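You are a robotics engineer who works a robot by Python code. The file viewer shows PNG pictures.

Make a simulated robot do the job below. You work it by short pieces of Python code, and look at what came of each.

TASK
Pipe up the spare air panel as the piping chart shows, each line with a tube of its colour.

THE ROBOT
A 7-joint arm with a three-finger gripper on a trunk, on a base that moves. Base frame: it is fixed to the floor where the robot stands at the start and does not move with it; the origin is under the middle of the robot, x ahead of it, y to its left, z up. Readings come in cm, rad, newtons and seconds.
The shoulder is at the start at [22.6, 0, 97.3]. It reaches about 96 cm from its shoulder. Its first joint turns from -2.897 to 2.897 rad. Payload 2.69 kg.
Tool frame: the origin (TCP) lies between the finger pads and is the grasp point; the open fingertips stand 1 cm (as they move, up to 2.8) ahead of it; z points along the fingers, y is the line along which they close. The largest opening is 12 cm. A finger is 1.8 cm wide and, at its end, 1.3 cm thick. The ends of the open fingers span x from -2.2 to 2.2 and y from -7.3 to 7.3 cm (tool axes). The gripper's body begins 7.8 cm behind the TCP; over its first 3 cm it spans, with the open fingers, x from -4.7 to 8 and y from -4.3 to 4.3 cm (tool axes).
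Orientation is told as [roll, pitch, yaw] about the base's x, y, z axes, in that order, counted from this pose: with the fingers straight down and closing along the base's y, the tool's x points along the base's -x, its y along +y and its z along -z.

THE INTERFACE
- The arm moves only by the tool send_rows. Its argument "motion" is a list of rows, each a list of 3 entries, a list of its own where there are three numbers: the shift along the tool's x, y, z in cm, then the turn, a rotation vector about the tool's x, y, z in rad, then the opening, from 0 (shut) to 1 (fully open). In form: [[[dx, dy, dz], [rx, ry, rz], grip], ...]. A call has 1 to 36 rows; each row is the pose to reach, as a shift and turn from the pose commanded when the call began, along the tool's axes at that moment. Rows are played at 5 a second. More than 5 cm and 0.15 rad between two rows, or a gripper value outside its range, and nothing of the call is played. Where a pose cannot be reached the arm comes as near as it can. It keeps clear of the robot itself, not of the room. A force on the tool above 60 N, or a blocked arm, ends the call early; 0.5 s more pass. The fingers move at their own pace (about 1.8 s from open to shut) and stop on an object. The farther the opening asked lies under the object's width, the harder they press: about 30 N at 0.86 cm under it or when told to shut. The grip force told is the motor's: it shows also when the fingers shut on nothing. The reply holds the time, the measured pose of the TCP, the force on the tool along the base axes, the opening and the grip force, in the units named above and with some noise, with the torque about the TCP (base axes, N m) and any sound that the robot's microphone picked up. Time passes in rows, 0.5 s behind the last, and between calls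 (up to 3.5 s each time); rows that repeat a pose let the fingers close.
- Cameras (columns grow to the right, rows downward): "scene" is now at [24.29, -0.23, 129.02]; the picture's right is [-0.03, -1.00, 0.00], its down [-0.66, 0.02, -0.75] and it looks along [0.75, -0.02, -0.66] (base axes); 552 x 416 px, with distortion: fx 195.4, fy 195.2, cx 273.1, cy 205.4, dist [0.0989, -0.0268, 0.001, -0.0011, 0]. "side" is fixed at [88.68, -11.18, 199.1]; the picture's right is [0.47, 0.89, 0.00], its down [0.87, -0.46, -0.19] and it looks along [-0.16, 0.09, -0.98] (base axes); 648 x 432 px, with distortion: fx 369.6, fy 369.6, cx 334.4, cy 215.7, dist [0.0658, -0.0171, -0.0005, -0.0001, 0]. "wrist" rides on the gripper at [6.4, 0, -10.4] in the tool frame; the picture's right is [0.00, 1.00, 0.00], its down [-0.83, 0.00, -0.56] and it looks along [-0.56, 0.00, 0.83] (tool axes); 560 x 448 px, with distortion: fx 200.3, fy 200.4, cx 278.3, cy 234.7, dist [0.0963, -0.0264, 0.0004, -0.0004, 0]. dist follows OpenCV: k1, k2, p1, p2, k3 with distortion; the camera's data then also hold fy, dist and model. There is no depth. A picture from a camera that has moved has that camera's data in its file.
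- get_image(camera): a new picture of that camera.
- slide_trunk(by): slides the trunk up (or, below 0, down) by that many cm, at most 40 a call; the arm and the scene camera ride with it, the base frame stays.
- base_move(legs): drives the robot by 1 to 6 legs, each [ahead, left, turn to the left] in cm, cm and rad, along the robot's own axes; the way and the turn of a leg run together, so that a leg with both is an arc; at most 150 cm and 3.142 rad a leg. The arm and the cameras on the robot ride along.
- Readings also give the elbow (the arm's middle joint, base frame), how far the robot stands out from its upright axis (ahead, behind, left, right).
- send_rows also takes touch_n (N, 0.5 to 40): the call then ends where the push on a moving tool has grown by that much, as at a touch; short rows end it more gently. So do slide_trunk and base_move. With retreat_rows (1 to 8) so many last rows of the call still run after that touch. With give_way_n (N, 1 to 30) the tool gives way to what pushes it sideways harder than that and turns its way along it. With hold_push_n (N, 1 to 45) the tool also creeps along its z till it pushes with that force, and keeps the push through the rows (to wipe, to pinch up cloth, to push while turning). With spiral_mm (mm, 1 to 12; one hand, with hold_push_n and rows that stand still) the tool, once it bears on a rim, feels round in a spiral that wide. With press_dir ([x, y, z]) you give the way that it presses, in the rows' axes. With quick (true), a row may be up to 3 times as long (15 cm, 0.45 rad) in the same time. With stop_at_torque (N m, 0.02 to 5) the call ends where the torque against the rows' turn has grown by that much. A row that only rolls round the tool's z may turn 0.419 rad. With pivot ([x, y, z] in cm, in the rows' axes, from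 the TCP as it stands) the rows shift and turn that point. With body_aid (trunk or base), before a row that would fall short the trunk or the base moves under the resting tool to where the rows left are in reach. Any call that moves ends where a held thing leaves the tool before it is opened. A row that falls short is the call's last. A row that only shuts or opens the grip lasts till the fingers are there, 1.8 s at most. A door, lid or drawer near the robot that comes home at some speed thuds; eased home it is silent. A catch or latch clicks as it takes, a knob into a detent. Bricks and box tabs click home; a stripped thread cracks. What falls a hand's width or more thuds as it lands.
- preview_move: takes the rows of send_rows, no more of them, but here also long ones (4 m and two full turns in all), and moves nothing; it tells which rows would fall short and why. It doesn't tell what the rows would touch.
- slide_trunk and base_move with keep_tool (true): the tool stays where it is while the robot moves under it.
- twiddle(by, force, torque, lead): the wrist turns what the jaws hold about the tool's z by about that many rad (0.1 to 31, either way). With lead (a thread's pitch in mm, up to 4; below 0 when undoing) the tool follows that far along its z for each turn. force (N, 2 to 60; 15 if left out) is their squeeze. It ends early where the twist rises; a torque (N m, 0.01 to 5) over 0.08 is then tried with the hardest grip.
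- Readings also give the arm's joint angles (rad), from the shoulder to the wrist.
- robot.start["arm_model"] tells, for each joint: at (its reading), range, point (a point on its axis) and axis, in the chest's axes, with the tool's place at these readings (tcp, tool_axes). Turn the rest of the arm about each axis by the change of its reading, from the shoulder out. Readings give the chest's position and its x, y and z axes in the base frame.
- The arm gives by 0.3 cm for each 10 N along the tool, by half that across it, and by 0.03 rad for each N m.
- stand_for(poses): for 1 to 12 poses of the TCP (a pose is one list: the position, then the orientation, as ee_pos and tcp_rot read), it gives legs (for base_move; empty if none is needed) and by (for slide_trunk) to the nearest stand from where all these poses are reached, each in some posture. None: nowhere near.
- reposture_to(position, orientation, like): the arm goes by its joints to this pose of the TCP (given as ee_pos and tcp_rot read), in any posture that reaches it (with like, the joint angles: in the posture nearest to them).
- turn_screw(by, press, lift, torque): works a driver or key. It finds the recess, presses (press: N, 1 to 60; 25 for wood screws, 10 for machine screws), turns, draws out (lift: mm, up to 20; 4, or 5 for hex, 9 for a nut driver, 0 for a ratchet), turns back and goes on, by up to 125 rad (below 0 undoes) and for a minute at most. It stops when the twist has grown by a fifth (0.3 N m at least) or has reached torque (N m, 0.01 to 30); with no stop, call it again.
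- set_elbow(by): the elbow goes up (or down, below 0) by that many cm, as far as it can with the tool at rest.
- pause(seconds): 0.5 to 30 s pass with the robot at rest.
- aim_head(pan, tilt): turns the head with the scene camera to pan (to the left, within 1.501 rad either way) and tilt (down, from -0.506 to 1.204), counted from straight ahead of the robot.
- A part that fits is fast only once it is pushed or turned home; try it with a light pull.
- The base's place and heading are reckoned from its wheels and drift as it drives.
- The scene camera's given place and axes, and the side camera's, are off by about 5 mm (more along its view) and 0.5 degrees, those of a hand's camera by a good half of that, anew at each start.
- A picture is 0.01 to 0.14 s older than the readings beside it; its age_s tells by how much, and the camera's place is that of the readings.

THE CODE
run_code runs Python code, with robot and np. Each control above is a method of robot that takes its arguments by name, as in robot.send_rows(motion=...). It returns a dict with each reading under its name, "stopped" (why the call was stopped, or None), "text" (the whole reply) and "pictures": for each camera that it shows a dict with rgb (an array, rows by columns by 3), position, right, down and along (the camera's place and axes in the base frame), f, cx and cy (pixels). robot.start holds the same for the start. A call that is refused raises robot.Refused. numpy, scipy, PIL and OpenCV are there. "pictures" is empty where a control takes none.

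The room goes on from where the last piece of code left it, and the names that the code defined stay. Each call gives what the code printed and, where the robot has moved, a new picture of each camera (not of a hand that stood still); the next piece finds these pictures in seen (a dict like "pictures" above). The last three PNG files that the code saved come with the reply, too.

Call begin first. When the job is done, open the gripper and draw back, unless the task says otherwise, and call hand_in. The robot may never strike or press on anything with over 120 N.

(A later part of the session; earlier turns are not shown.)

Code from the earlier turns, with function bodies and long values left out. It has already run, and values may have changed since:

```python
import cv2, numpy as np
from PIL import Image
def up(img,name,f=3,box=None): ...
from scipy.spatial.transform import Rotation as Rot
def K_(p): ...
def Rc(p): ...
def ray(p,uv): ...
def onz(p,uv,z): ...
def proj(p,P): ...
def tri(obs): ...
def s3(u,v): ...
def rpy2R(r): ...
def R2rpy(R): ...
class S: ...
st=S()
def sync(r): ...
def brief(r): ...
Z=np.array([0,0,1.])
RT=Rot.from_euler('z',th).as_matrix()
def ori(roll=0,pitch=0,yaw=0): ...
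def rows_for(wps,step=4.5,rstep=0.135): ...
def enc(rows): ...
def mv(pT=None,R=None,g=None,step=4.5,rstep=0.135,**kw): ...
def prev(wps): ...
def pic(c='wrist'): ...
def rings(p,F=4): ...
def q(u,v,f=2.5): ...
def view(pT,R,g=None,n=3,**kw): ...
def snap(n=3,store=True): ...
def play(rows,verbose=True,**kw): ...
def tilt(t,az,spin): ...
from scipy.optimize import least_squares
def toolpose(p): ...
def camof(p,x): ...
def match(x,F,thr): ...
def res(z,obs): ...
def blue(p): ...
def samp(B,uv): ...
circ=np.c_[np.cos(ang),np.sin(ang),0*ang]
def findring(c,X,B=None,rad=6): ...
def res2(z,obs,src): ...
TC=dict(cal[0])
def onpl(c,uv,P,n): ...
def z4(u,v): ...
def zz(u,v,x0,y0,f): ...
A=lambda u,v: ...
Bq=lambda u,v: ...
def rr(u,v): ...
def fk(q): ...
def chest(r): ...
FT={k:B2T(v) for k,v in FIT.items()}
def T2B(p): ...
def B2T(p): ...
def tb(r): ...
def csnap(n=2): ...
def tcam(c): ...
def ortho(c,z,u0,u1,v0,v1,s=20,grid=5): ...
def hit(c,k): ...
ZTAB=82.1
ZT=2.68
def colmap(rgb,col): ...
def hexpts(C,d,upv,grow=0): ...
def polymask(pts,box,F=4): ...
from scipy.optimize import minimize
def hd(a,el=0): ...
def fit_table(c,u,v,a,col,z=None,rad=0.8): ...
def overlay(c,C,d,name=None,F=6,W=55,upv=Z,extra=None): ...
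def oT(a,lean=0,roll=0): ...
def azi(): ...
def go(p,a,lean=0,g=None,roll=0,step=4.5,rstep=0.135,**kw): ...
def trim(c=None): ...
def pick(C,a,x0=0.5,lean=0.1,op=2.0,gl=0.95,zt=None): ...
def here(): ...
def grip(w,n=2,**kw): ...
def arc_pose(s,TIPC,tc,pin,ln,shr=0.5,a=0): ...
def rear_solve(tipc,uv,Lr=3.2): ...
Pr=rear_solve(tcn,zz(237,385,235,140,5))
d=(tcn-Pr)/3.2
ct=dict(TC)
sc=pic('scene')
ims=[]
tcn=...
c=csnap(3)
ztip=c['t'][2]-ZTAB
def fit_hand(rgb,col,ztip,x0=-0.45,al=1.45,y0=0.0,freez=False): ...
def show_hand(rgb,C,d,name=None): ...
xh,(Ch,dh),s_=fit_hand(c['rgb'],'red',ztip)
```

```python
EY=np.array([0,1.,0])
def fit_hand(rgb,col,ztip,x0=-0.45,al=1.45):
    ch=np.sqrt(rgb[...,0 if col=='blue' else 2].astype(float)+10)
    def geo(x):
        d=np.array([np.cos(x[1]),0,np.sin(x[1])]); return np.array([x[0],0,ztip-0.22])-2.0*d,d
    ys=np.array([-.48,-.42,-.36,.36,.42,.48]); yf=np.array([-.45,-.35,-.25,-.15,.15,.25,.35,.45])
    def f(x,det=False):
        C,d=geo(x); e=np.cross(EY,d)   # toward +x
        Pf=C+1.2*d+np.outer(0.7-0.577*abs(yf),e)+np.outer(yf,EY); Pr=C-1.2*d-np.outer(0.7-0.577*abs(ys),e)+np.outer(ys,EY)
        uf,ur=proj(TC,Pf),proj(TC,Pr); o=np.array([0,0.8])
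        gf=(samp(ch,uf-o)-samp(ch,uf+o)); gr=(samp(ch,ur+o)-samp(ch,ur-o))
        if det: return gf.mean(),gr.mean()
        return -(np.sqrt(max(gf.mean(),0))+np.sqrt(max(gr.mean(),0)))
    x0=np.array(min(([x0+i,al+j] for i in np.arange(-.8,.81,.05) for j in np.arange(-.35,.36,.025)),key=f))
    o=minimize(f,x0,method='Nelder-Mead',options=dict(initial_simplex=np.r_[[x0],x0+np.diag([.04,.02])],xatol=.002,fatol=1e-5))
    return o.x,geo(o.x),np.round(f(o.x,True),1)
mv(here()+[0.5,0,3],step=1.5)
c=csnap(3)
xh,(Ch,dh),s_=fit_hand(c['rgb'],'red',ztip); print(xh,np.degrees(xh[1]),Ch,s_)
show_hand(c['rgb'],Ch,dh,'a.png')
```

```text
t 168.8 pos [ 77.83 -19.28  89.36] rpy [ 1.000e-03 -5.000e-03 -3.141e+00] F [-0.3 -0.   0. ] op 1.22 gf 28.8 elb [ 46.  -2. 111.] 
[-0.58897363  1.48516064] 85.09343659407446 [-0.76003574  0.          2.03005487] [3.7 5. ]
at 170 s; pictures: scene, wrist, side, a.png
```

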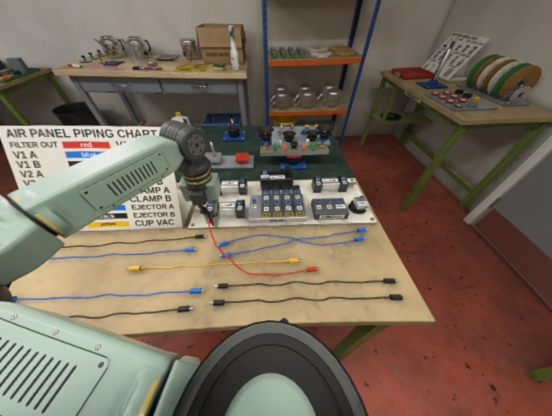

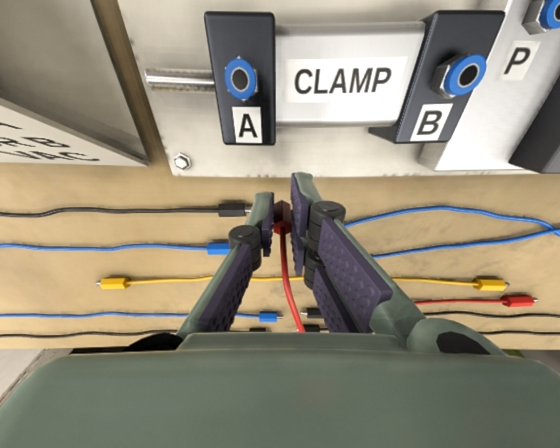

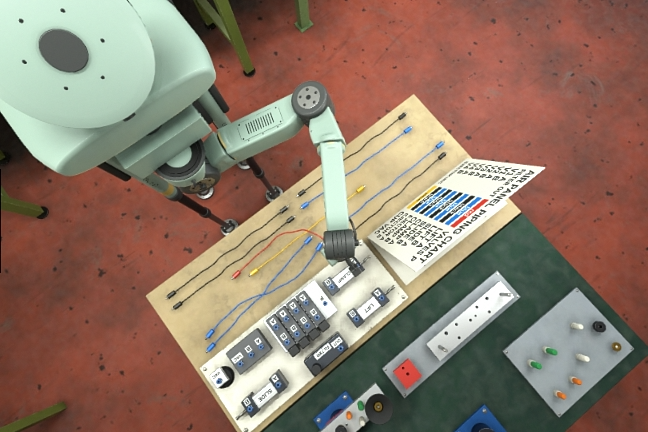

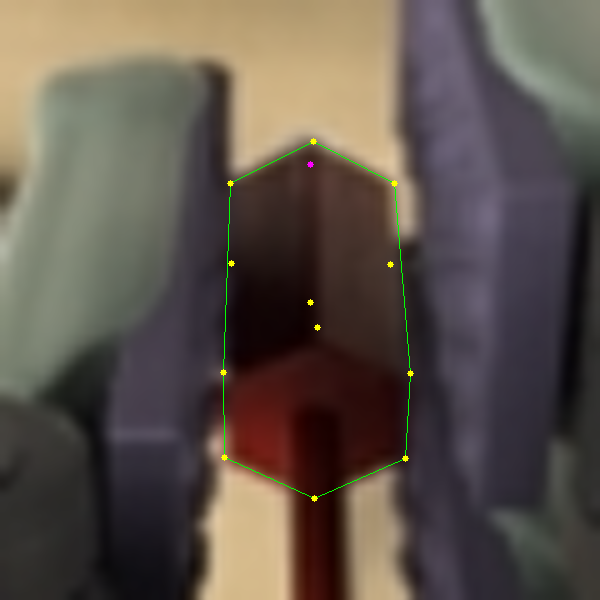

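```python
done={}
def locate(c,verbose=True):
    B=blue(c); ob=[]
    for k in FT:
        if k in done: continue
        u=findring(c,FT[k],B,5)
        if u is not None and ray(c,u)[2]<-0.62: ob.append((k,u))
    if not ob: print('no rings'); return c
    P=np.array([FT[k] for k,u in ob]); uv=np.array([u for k,u in ob])
    def mk(x):
        o=dict(c); Q=Rot.from_rotvec(x[3:]).as_matrix(); o['t']=c['t']+x[:3]; o['R']=Q@c['R']; o['position']=o['t']+Q@(c['position']-c['t'])
        for k in('right','down','along'): o[k]=Q@c[k]
        return o
    f=lambda x:np.r_[(proj(mk(x),P)-uv).ravel()/0.4,x[:3]/[.12,.12,.08],x[3:]/0.003]
    o=least_squares(f,np.zeros(6),loss='soft_l1',x_scale=[.1]*3+[.003]*3)
    if verbose: print('rings',[k for k,u in ob],'corr',np.round(o.x[:3],2),'res',np.round(np.abs(o.fun[:-6]).max()*.4,1))
    return mk(o.x)
class H: pass
H.tip=np.array([-0.56,0,ztip]); H.al=np.radians(84.5)
def ins_pose(k,a,h,off=(0,0)):
    ln=-(np.pi/2-H.al); R=oT(a,ln); return FT[k]+[off[0],off[1],h]-R@H.tip,ln
def hover(k,a,h=0.6,off=(0,0)):
    p,ln=ins_pose(k,a,h,off)
    go(p+[0,0,1.2],a,ln,step=1.5,verbose=False); robot.pause(seconds=0.6)
    trim(locate(csnap(2)))
    go(p,a,ln,step=0.6,verbose=False); robot.pause(seconds=0.6)
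    c=locate(csnap(2)); trim(c); e=c['t']+c['R']@H.tip-FT[k]; print('tip-ring',np.round(e,2))
    go(p,a,ln,step=0.6,verbose=False)
    return c
mv(here()+[0,0,6],step=2)
p,ln=ins_pose('P',0,4); go(p,0,ln,step=2.5)
c=hover('P',0)
def look(c,k,name='a.png',F=6):
    im=cv2.resize(c['rgb'][130:290,200:360],None,fx=F,fy=F,interpolation=cv2.INTER_CUBIC)
    t=lambda P:np.round((proj(c,P)-[200,130]+.5)*F-.5).astype(np.int32)
    cv2.polylines(im,[t(FT[k]+0.62*circ)],True,(0,255,0),1); Image.fromarray(im).save(name)
look(c,'P')
```

```text
t 171.3 pos [ 77.88 -19.26  95.43] rpy [ 1.000e-03 -5.000e-03 -3.141e+00] F [0.9 0.1 0.4] op 1.22 gf 29.5 elb [ 46.  -3. 114.] 
t 173.4 pos [ 88.21 -31.06  94.52] rpy [-0.004 -0.092 -3.137] F [-0.2  0.4 -0.2] op 1.22 gf 29.3 elb [ 60. -11. 115.] 
rings ['V3A', 'V2A', 'V4B', 'V3B', 'V2B', 'V1B', 'P', 'CA', 'LB'] corr [-0.01 -0.02  0.03] res 1.0
rings ['V2A', 'V3B', 'V2B', 'V1B', 'LB'] corr [ 0.12  0.03 -0.03] res 0.3
tip-ring [ 0.01 -0.08  0.6 ]
at 179 s; pictures: scene, wrist, side, a.png
```

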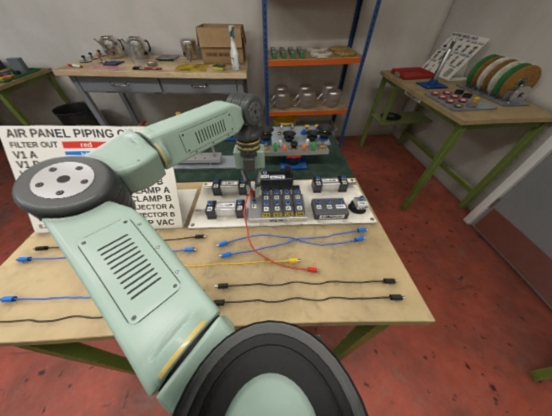

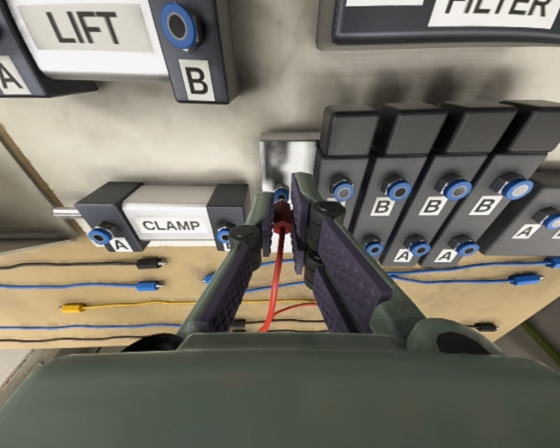

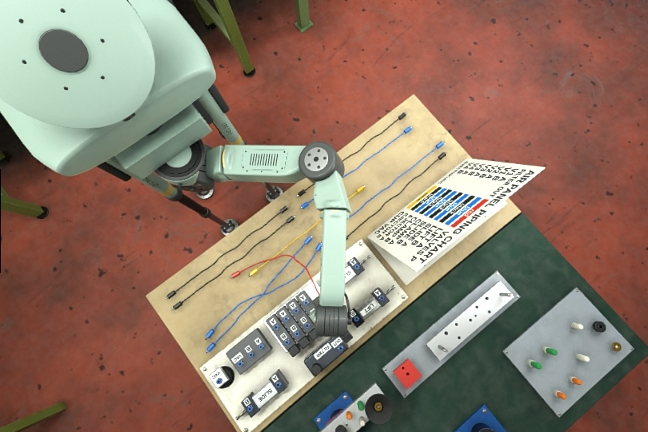

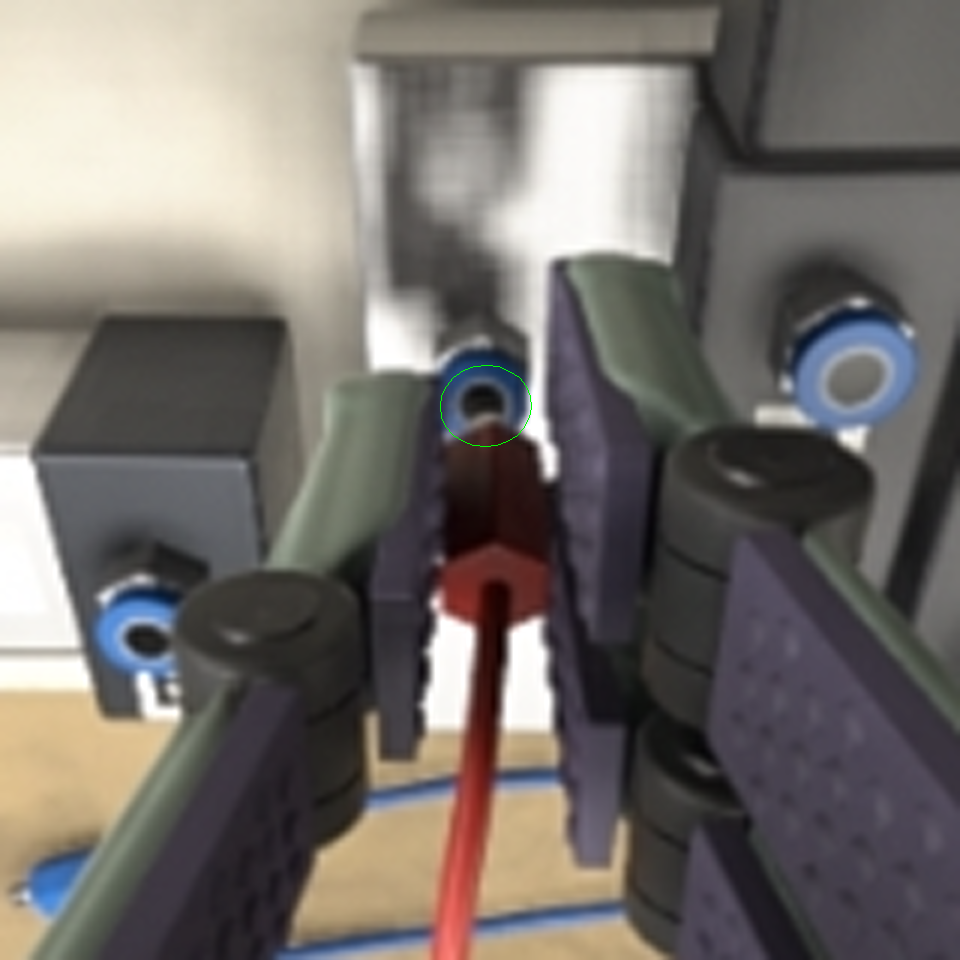

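```python
def depth(k,r=None):
    r=st.r if r is None else r
    return np.round(B2T(r['ee_pos'])+RT.T@rpy2R(r['tcp_rot'])@H.tip-FT[k],2)
r=mv(here()+[0,0,-1.5],step=0.1,touch_n=4); print(depth('P'),r['text'])
c=locate(csnap(2)); print(c['t']+c['R']@H.tip-FT['P']); look(c,'P')
```

```text
t 181.5 pos [ 87.92 -31.13  90.37] rpy [ 0.007 -0.091 -3.141] F [-1.5  0.8 -1. ] op 1.22 gf 28.9 elb [ 60. -10. 113.] STOP stopped in row 11: the force on the tool changed by as much 
[-0.09  0.08 -0.28] time: 181.5
ee_pos: [91.98, -14.81, 90.37]
tcp_rot: [0.007, -0.091, -2.961]
ft_force: [-1.6, 0.5, -1.0]
torque: [0.02, 0.0, 0.01]
opening: 1.22
grasp_force: 28.9
joint angles: [-0.93, 1.834, 1.543, 1.63, 1.239, 1.649, -0.707]
elbow: [61.07, 0.75, 112.56]
joints allow a turn about the tool's z of: [3.665, -2.443]
trunk travel left (down, up): [-60.8, 0.6]
robot x, y, heading: [20.69, -33.53, 0.186]
stands out: [83.4, 30.6, 33.1, 30.6]
chest position: [32.84, -30.77, 103.0]
chest axes: [[0.9833, 0.182, 0.0], [-0.182, 0.9833, 0.0], [0.0, 0.0, 1.0]]
head pan, tilt: [-0.031, 0.799]
stopped in row 11: the force on the tool changed by as much as was asked; the commanded pose now lies on the row's line, as far along as the tool got
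rings ['V2A', 'V3B', 'V2B', 'V1B', 'LB'] corr [ 0.1  -0.08  0.01] res 0.5
[-0.0341964   0.02475533 -0.22258448]
at 183 s; pictures: scene, wrist, side, a.png
```

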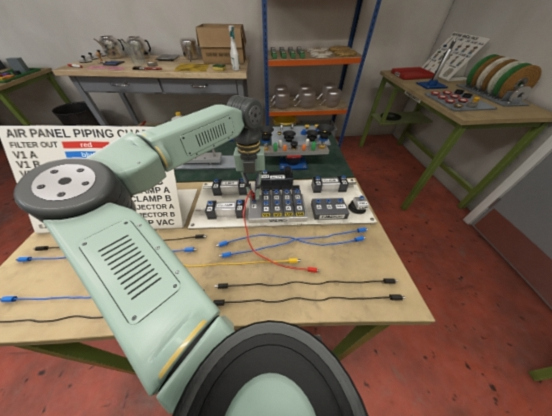

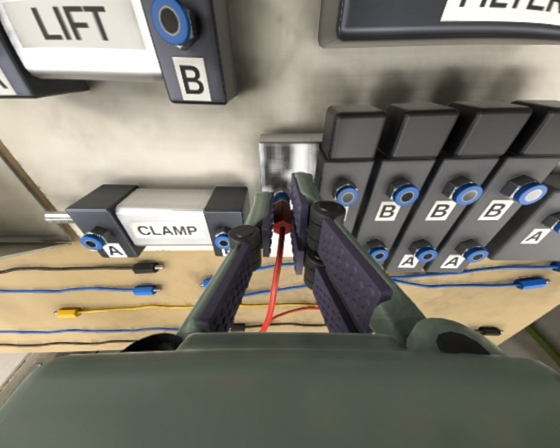

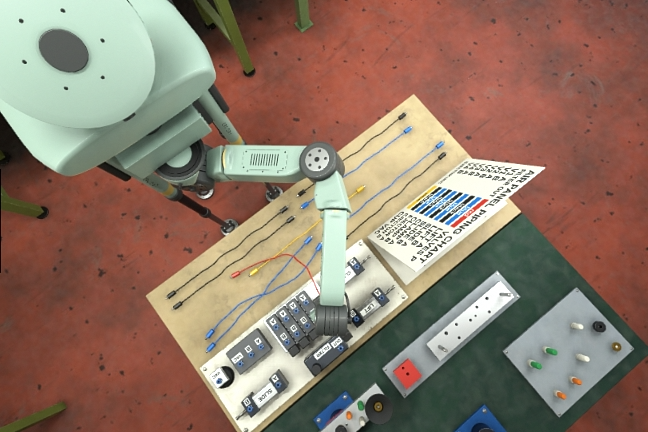

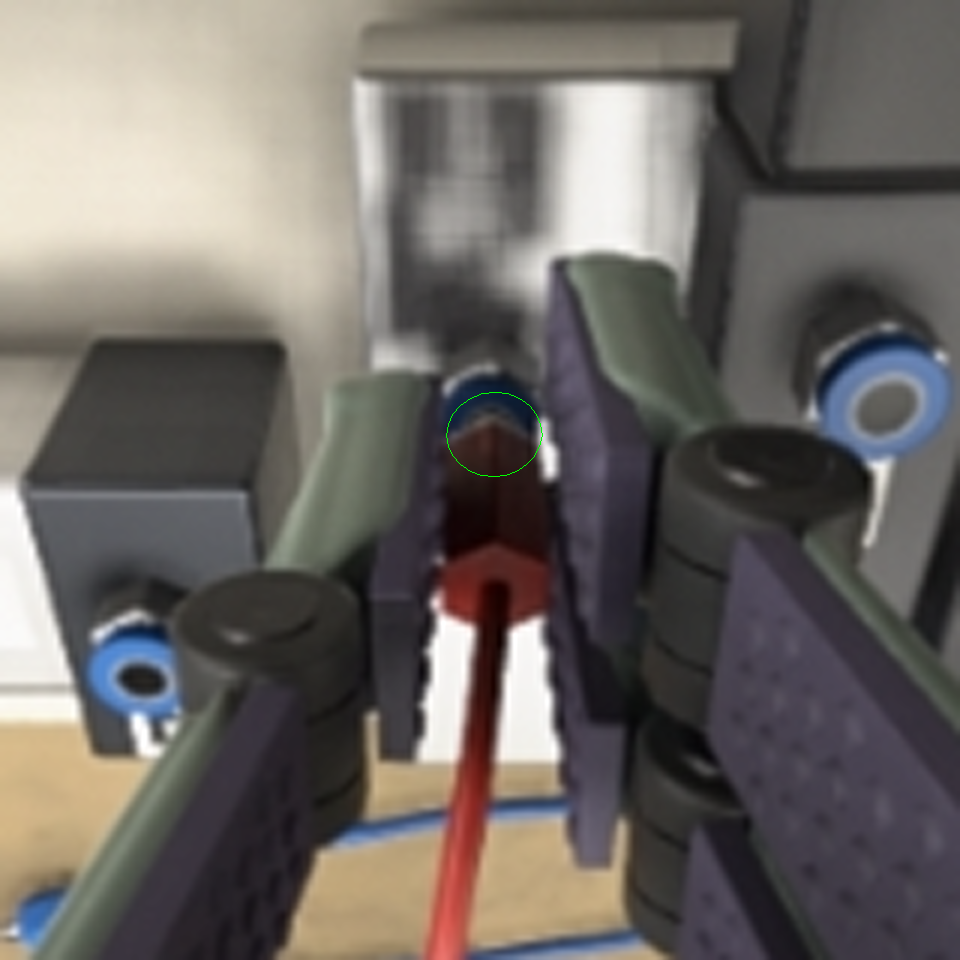

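```python
def FTb(r=None): return RT.T@np.array((st.r if r is None else r)['ft_force'])
for i in range(9):
    F=FTb(); dp=np.r_[np.clip(F[:2]*0.012,-.06,.06),-0.18]
    p=st.p+RT@dp; r=play([(p,st.R,0)]*3,verbose=False)
    F=FTb(); d=depth('P'); print(i,np.round(F,1),d,r['torque'],r['opening'])
    if F[2]>17 or d[2]<-1.15: break
print(r['text'])
c=locate(csnap(2)); print(c['t']+c['R']@H.tip-FT['P']); look(c,'P')
```

```text
0 [-0.3 -0.1  3.9] [-0.1   0.08 -0.3 ] [-0.01, 0.03, 0.01] 1.22
1 [-2.2  2.1  5.5] [-0.13 -0.07 -0.26] [0.04, 0.17, -0.03] 1.22
2 [-0.   0.9  7.3] [-0.15  0.01 -0.28] [0.0, 0.05, -0.01] 1.22
3 [-2.   0.4  9.6] [-0.25 -0.08 -0.58] [-0.04, 0.18, 0.02] 1.22
4 [ 0.   1.3 10.2] [-0.24 -0.08 -0.62] [-0.02, 0.13, 0.0] 1.22
>> ['heard: snap']
5 [-0.2 -0.2  9.5] [-0.22  0.01 -0.72] [-0.03, 0.12, 0.01] 1.22
6 [-0.3 -0.6 10.4] [ 0.05  0.03 -0.82] [-0.05, 0.16, 0.02] 1.22
7 [-0.3 -0.3 14.1] [ 0.05  0.03 -0.83] [-0.02, 0.19, -0.03] 1.22
!! stop/short None 1.1 0.002 time: 188.8
ee_pos: [92.13, -14.84, 89.82]
tcp_rot: [0.006, -0.092, -2.96]
ft_force: [-0.6, 0.6, 18.1]
mean force: [-0.04, 0.87, 17.96]
torque: [-0.01, 0.2, -0.02]
opening: 1.22
grasp_force: 28.8
joint angles: [-0.927, 1.826, 1.555, 1.632, 1.25, 1.639, -0.707]
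elbow: [61.24, 0.73, 112.34]
joints all
8 [-0.5  0.7 18.1] [ 0.05  0.03 -0.83] [-0.01, 0.2, -0.02] 1.22
time: 188.8
ee_pos: [92.13, -14.84, 89.82]
tcp_rot: [0.006, -0.092, -2.96]
ft_force: [-0.6, 0.6, 18.1]
mean force: [-0.04, 0.87, 17.96]
torque: [-0.01, 0.2, -0.02]
opening: 1.22
grasp_force: 28.8
joint angles: [-0.927, 1.826, 1.555, 1.632, 1.25, 1.639, -0.707]
elbow: [61.24, 0.73, 112.34]
joints allow a turn about the tool's z of: [3.665, -2.443]
trunk travel left (down, up): [-60.8, 0.6]
robot x, y, heading: [20.69, -33.53, 0.186]
stands out: [83.4, 30.6, 33.1, 30.6]
chest position: [32.7, -30.84, 103.09]
chest axes: [[0.9833, 0.1821, 0.0014], [-0.1821, 0.9833, 0.0], [-0.0014, -0.0003, 1.0]]
head pan, tilt: [-0.031, 0.799]
rings ['V3B', 'V2B', 'CB', 'LB'] corr [ 0.03 -0.02 -0.01] res 0.9
[-0.00866254  0.01797211 -0.91611575]
at 190 s; pictures: scene, wrist, side, a.png
```

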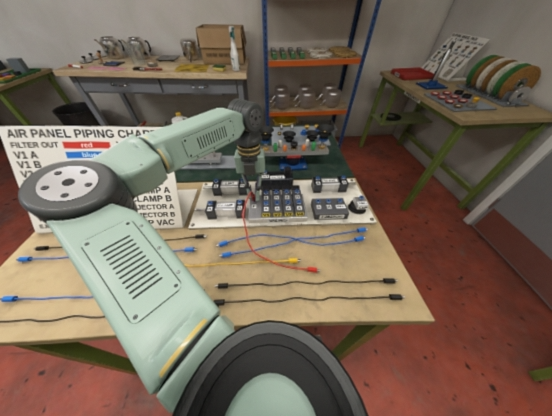

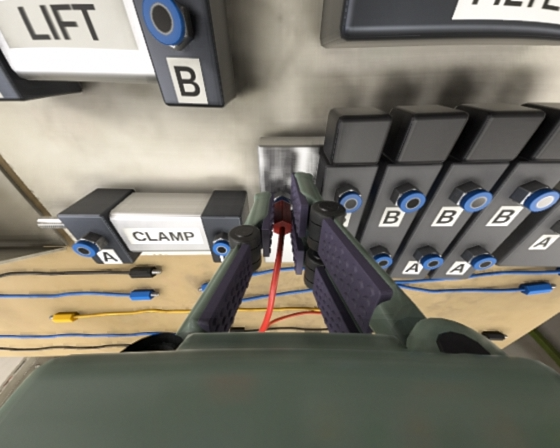

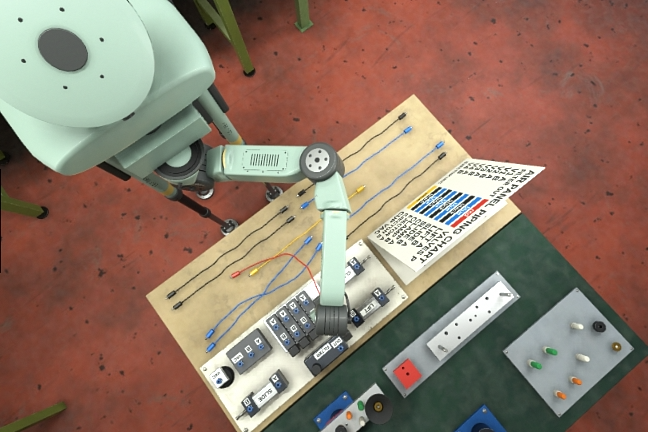

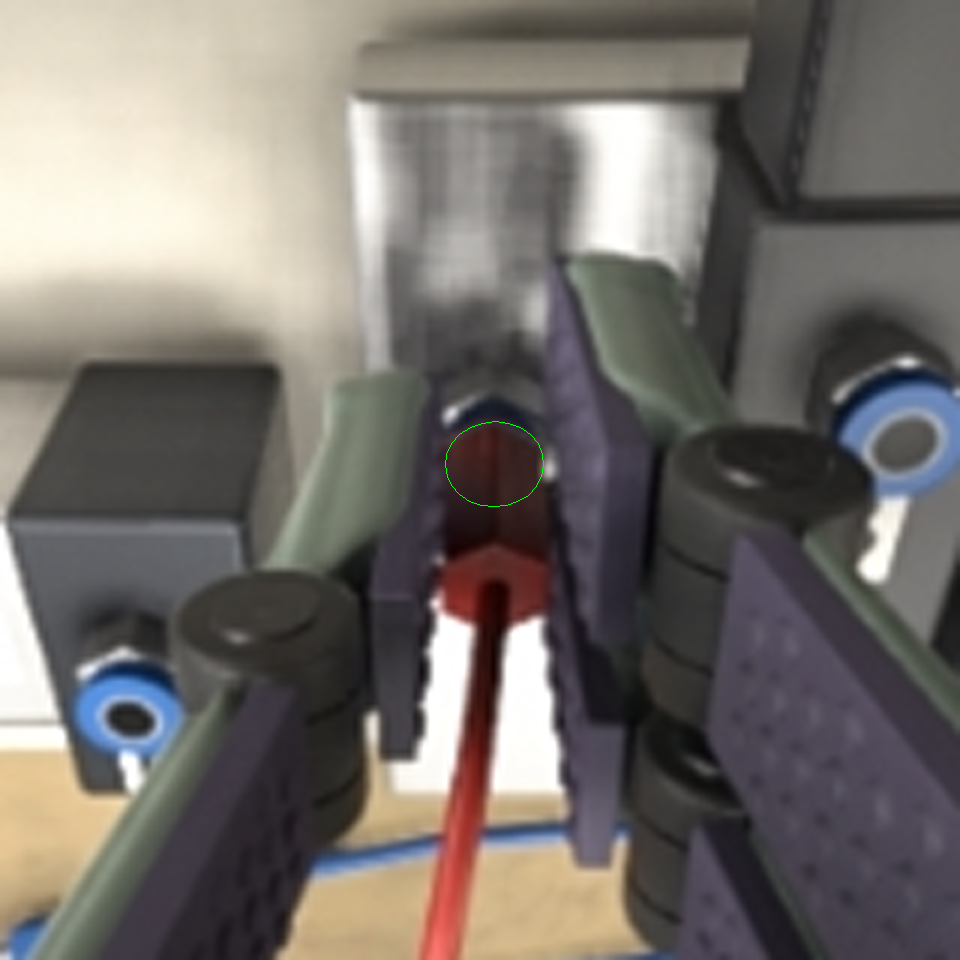

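```python
def rel(dp,g=None,n=3):
    "shift relative to the robot's commanded pose, with no resync"
    g=st.g if g is None else g
    r=robot.send_rows(motion=[[(st.R.T@RT@np.array(dp,float)).tolist(),[0,0,0],g]]*n); st.r=r; st.p=st.p+RT@np.array(dp,float); st.g=g
    h=[l for l in r['text'].split('\n') if l.startswith('heard')]
    F=RT.T@np.array(r.get('mean force',r['ft_force'])); return F,h,r['stopped']
for dz in(0.5,0.35,0.2,0.15):
    F,h,s_=rel([0,0,dz]); print(np.round(F,1),depth('P'),h,s_)
    if F[2]<-4: break
F,h,s_=rel([0,0,F[2]/22]); print(np.round(F,1))
F,h,s_=rel([0,0,0],1.9/12,4); print(np.round(F,1),st.r['opening'])
trim(csnap(1))
mv(here()+[0,0,2.5],step=0.7,touch_n=5)
mv(here()+[3,0,6],step=1.5)
done['P']='red'
c=csnap(1); up(c['rgb'],'a.png',4,(150,130,410,350))
sc=pic('scene'); up(sc['rgb'],'c.png',5,(160,130,400,320))
```

```text
[1.8 0.1 6.9] [ 0.04  0.03 -0.83] [] None
[1.6 0.4 0.5] [ 0.04  0.03 -0.83] [] None
[ 2.9  0.2 -2.4] [ 0.06  0.03 -0.84] [] None
[ 2.7  0.1 -6. ] [ 0.06  0.03 -0.83] [] None
[ 3.   0.3 -0.6]
[ 0.8  0.2 -0.2] 1.93
t 196.4 pos [ 87.82 -31.19  92.29] rpy [ 0.006 -0.096 -3.139] F [ 1.1  0.2 -0.1] op 1.93 gf 0.1 elb [ 60. -11. 113.] 
t 197.8 pos [ 90.91 -31.06  98.34] rpy [ 0.008 -0.098 -3.139] F [-1.1  0.5  0.4] op 1.93 gf 0.1 elb [ 62. -14. 116.]
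at 198 s; pictures: scene, wrist, side, a.png, c.png
```

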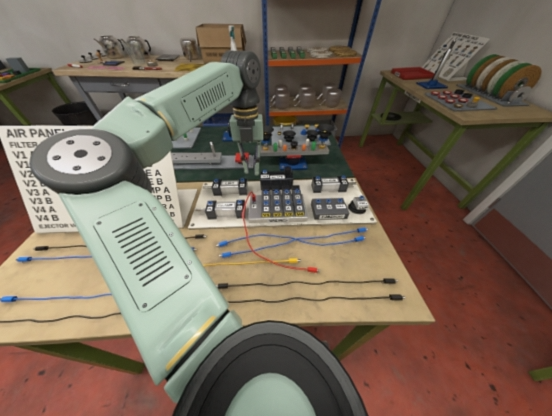

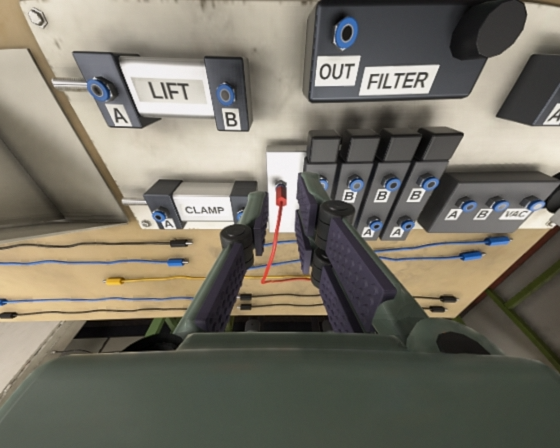

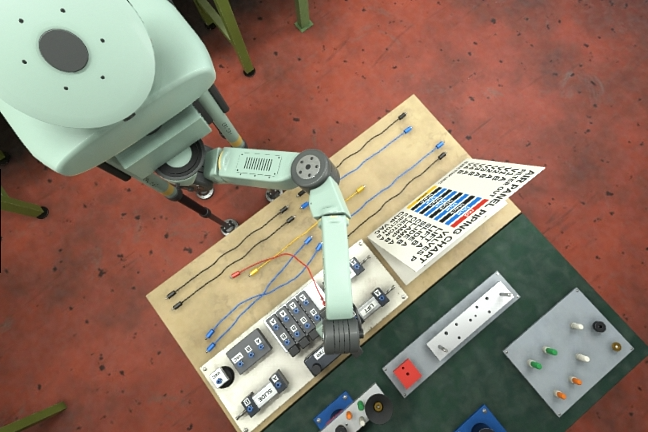

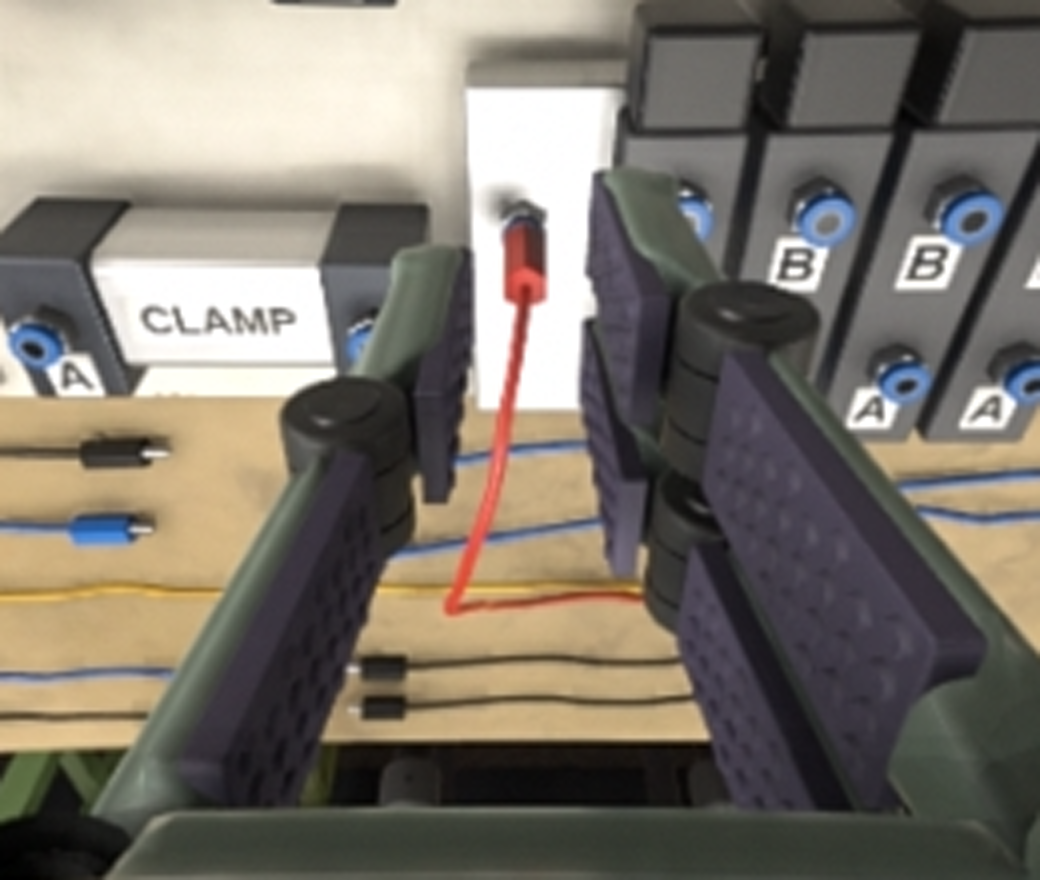

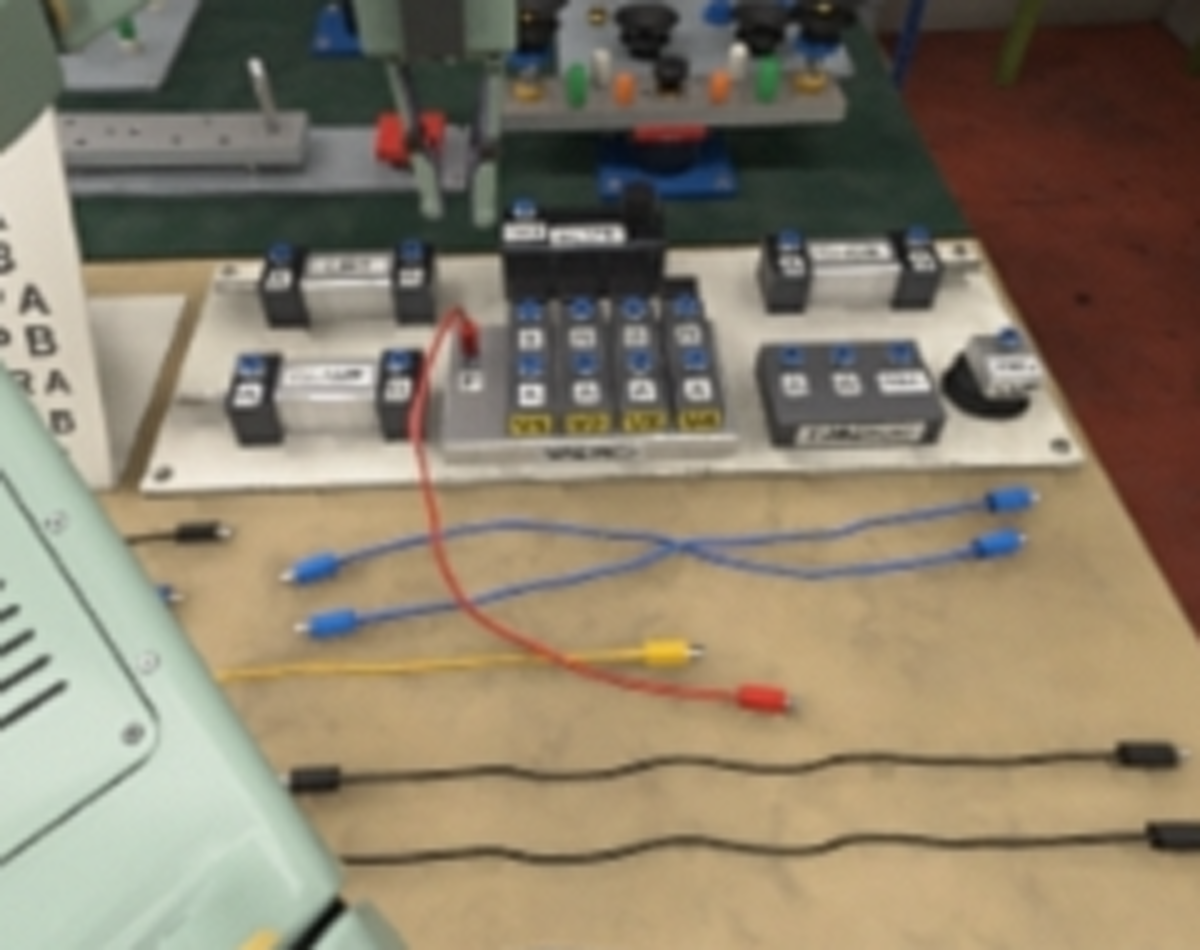

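```python
def sc_pt(uv,z=82.7,cam=None): return onz(tcam(sc if cam is None else cam),uv,z)
print(sc_pt(zz(762,698,160,130,5)))
def find(u,v,a,col,h=90.5,z=None,name='a.png',rad=1.6,back=4.5):
    go(np.r_[np.array([u,v])-back*hd(a)[:2],h],a,0,g=0.5,verbose=False); robot.pause(seconds=0.6)
    c=trim(csnap(2)); x,s_=fit_table(c,u,v,a,col,z,rad); print('sleeve',np.round(x,2),'score',round(s_,2),'q',st.r['joint angles'])
    C=np.r_[x[:2],ZTAB+.6 if z is None else z]; overlay(c,C,hd(x[2]),name,F=5,W=70); H.c=c
    return C,x[2]
go([72,-45,103],-0.8,g=0.5)
C,a=find(*sc_pt(zz(762,698,160,130,5))[:2],-1.75,'red')
```

```text
[ 63.27949179 -47.92293655  82.7       ]
t 200.0 pos [ 72.06 -45.01 102.78] rpy [-5.000e-03 -2.000e-03  2.344e+00] F [0.2 0.4 0.3] op 6.06 gf 0.1 elb [ 59. -13. 119.] 
sleeve [ 63.14 -47.54  -1.71] score 0.59 q [-1.002, 1.703, 1.22, 2.482, 1.218, 1.676, 0.234]
at 204 s; pictures: scene, wrist, side, a.png
```

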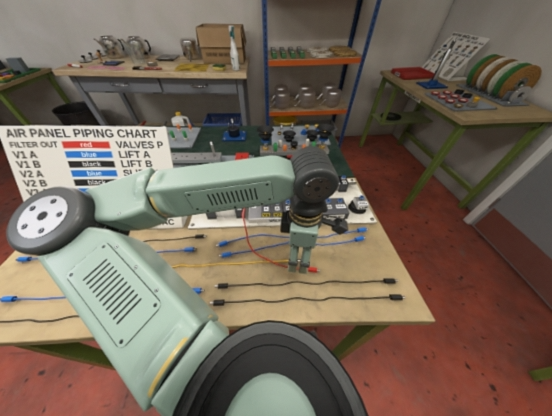

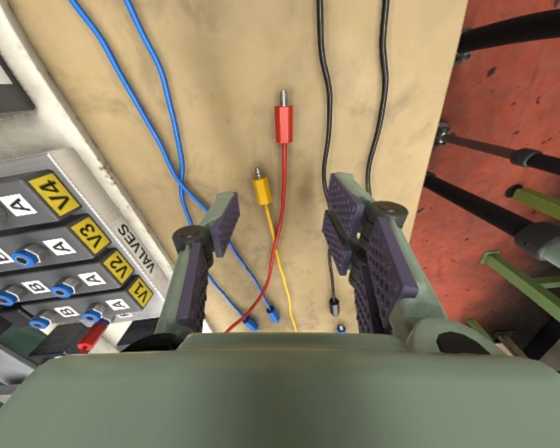

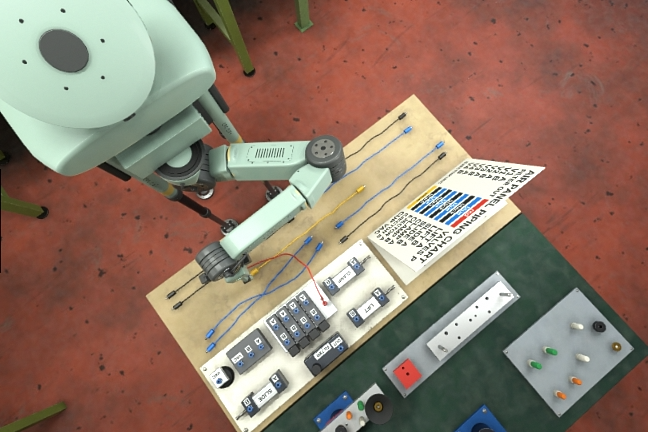

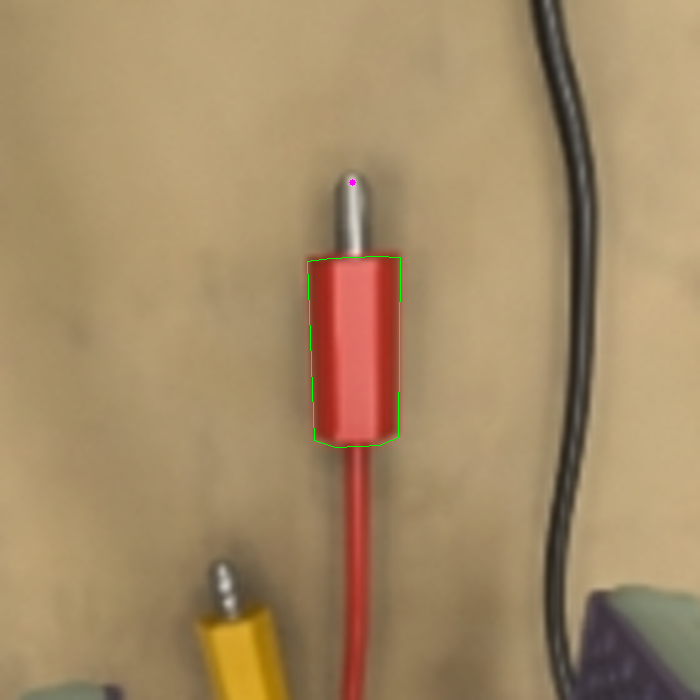

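```python
def grab(C,a,x0=0.6,lean=0.03,op=2.0,zt=None,lift=5):
    p=pick(C,a,x0,lean,op,zt=zt)
    dz=B2T(st.r['ee_pos'])[2]-p[2]
    if dz>0.25: print('!!! touched early',dz); return False
    mv(here()+[0,0,0.03],verbose=False); grip(0.95,3,verbose=False)
    c=csnap(1); H.C0=c['R'].T@(C-c['t']); H.d0=c['R'].T@hd(a); print('in hand',np.round(H.C0,2),'open',st.r['opening'],'gf',st.r['grasp_force'])
    mv(here()+[0,0,lift],step=1.5,verbose=False); c=csnap(1); up(c['rgb'],'b.png',5,(220,140,345,270)); print('open',st.r['opening'])
    return True
def scene(name='c.png',box=(130,130,410,320),f=5):
    global sc
    sc=pic('scene'); up(sc['rgb'],name,f,box)
if grab(C,a):
    go([70,-42,96],-0.6,step=2.5,rstep=0.1)
    go([73,-30,96],0,step=2.5,rstep=0.1)
    go([74.5,-20,91],0,step=2.5,rstep=0.1)
scene()
```

```text
t 209.0 pos [ 63.21 -47.    84.89] rpy [1.000e-03 3.100e-02 1.432e+00] F [-0.1  0.2 -0.3] op 2.06 gf 0.0 elb [ 61. -10. 107.] STOP stopped in row 6: the force on the tool changed by as much a
expected touch z 84.84
in hand [0.51 0.04 2.25] open 1.41 gf 13.2
open 1.41
t 215.5 pos [ 69.87 -41.93  95.99] rpy [-1.000e-03  7.000e-03  2.542e+00] F [ 0.7  0.3 -0.4] op 1.41 gf 13.1 elb [ 56.  -9. 117.] 
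t 217.2 pos [ 72.91 -29.97  95.92] rpy [-0.005  0.007 -3.141] F [ 0.7 -0.2 -0.5] op 1.41 gf 13.4 elb [ 48.  -5. 116.] 
t 218.7 pos [ 74.33 -19.93  91.18] rpy [-0.005  0.007  3.141] F [-0.3  0.3  0.7] op 1.41 gf 13.4 elb [ 43.  -2. 112.]
at 219 s; pictures: scene, wrist, side, b.png, c.png
```

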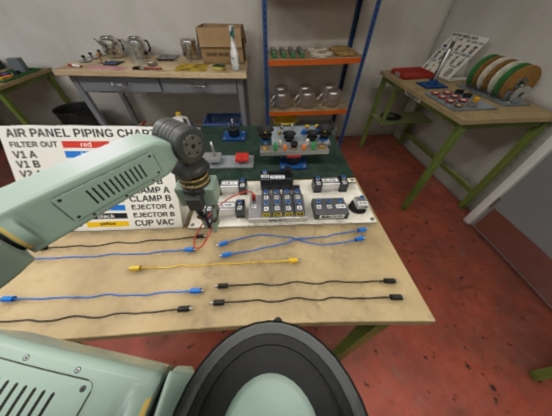

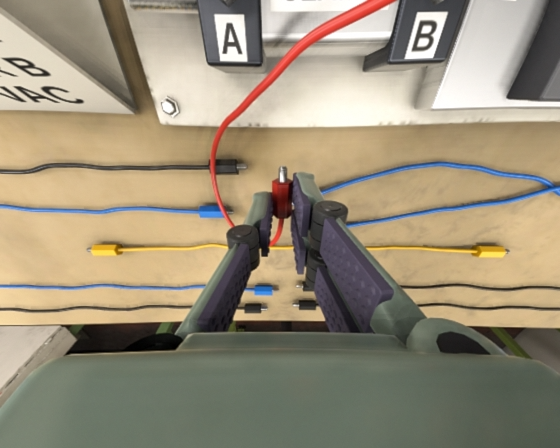

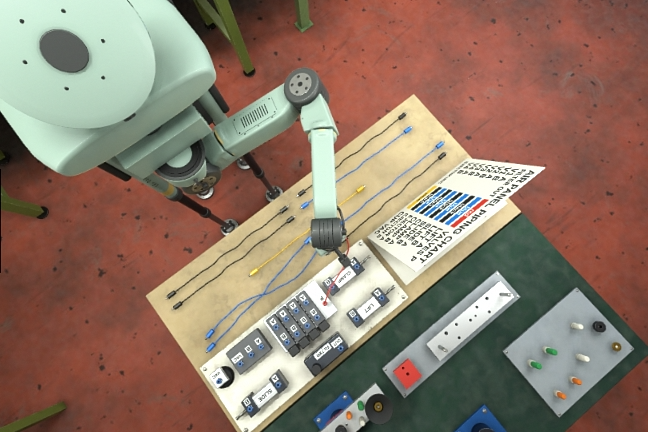

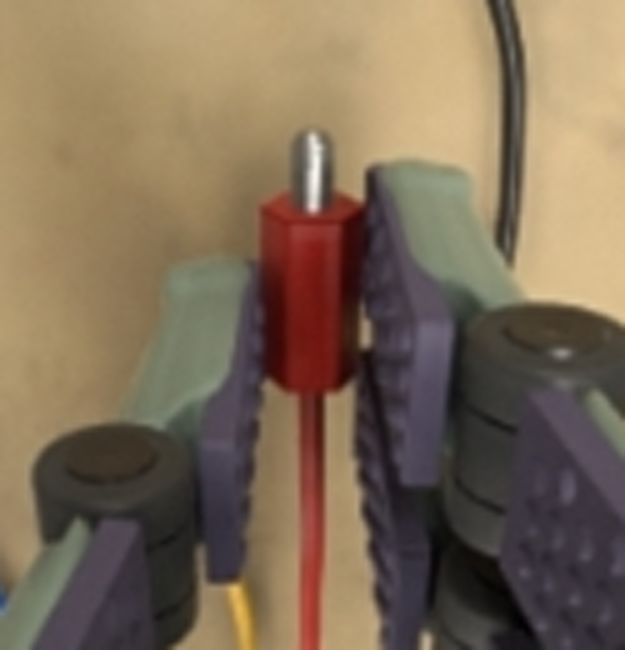

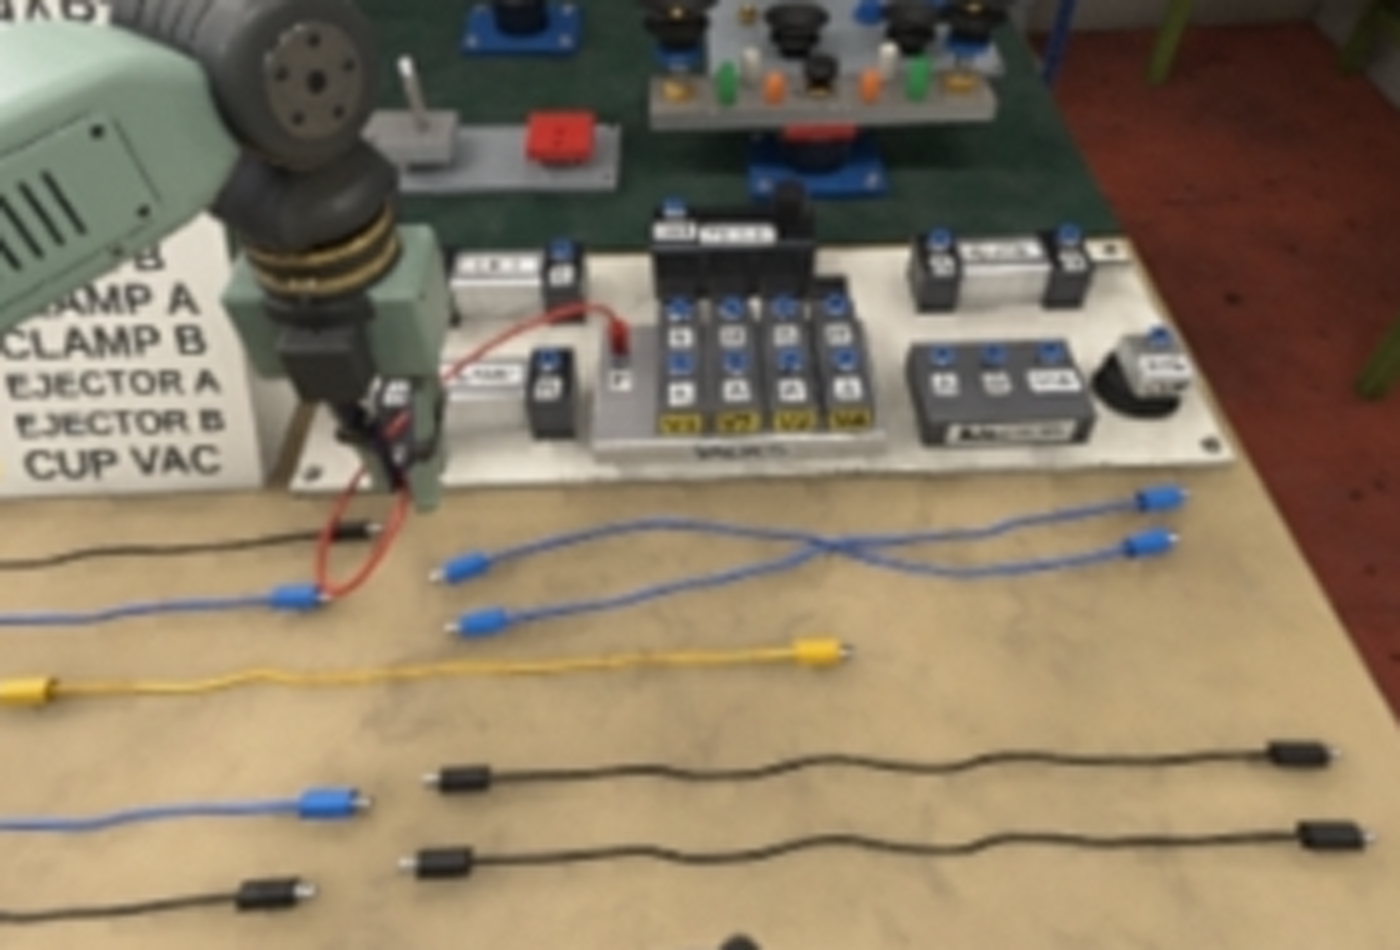

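```python
UE=78.49
def edge_u(v): return UE-0.0035*(-19.5-v)*0   # plate's front edge
def arc2(s,TIPC,tc,pin,ln,shr,a=0):
    L0=np.linalg.norm(tc-pin); a0=np.arctan2(tc[2]-pin[2],tc[0]-pin[0])
    al=a0+(np.pi/2-a0)*s; l=ln*max(0,1-s); L=L0-0.08-shr*min(1,s); th_=al+l
    R=oT(a,-l); P=TIPC+L*(-np.cos(th_)*hd(a)+np.sin(th_)*Z)
    return T2B(P-R@pin),RT@R,st.g
def swivel(VS,col,ln=0.22,shr=0.35,xend=-0.45):
    tc=H.C0+1.98*H.d0; tc[1]=0; pin=H.C0-(H.C0[0]-0.0)*H.d0; pin[1]=0
    R=oT(0,-ln); p=np.array([edge_u(VS)-0.22,VS,0])-R@tc
    p[2]=ZTAB+max(2.2*np.sin(ln)+ZT*np.cos(ln),-(R@tc)[2]+0.22)
    go(p+[-0.6,0,1.6],0,-ln,step=1.2,verbose=False); robot.pause(seconds=0.6); trim(csnap(2))
    r=go(p+[-0.6,0,-0.3],0,-ln,step=0.15,touch_n=3,verbose=False); dz=here()[2]-p[2]; print('floor',round(dz,2))
    if dz>0.3 or not r['stopped']: print('!!! floor odd'); return False
    mv(here()+[0,0,0.1],verbose=False)
    r=mv(here()+[1.1,0,0],step=0.1,touch_n=3,verbose=False); du=here()[0]-p[0]; print('wall',round(du,2))
    if abs(du)>0.35: print('!!! wall odd'); return False
    c=trim(csnap(2)); TIPC=c['t']+c['R']@tc; TIPC[2]=ZTAB+0.25; TIPC[0]=0.5*(TIPC[0]+edge_u(VS)-0.22); H.TIPC=TIPC; ims=[]
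    for s0,s1 in[(0,.35),(.35,.7),(.7,1.0)]:
        r=play([arc2(s,TIPC,tc,pin,ln,shr) for s in np.linspace(s0,s1,8)[1:]],verbose=False)
        print(' F',np.round(FTb(),1),r['opening'],end=''); ims.append(pic()['rgb'][160:250,255:310])
        if r['opening']<1.05 or r['stopped']: print('!!! lost'); up(np.hstack(ims),'b.png',6); return False
    H.ims=ims
    return True
def rear_est(rgb,col,tcn):
    ch=np.sqrt(rgb[...,0 if col=='blue' else 2].astype(float)+10); ys=np.array([-.48,-.42,-.36,.36,.42,.48]); best=None
    for al in np.arange(0.7,1.9,0.01):
        d=np.array([np.cos(al),0,np.sin(al)]); e=np.cross(EY,d); Pr=tcn*[1,0,1]-3.2*d
        ur=proj(TC,Pr-np.outer(0.7-0.577*abs(ys),e)+np.outer(ys,EY)); g=(samp(ch,ur+[0,.8])-samp(ch,ur-[0,.8])).mean()
        if best is None or g>best[0]: best=(g,al,Pr)
    return best
def state(col):
    c=csnap(1); tcn=c['R'].T@(np.array([edge_u(0)-0.22,c['t'][1],ZTAB+0.22])-c['t']); g,al,Pr=rear_est(c['rgb'],col,tcn)
    print('tip',np.round(tcn,2),'rear',np.round(Pr,2),'al',round(np.degrees(al)),'g',round(g,1),'F',np.round(FTb(),1),st.r['opening']); H.ims.append(c['rgb'][160:250,255:310]); up(np.hstack(H.ims),'b.png',5)
    return tcn,Pr,al
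if swivel(-20.3,'red'): print(); tcn,Pr,al=state('red')
```

```text
floor -0.05
wall 0.02
 F [-9.8  0.8  0.9] 1.41 F [-2.5  0.1  0.9] 1.26 F [-4.8  0.3  5. ] 1.26
tip [ 0.18 -0.    4.51] rear [-0.21 -0.    1.33] al 83 g 6.3 F [-4.8  0.3  5. ] 1.26
at 234 s; pictures: scene, wrist, side, b.png
```

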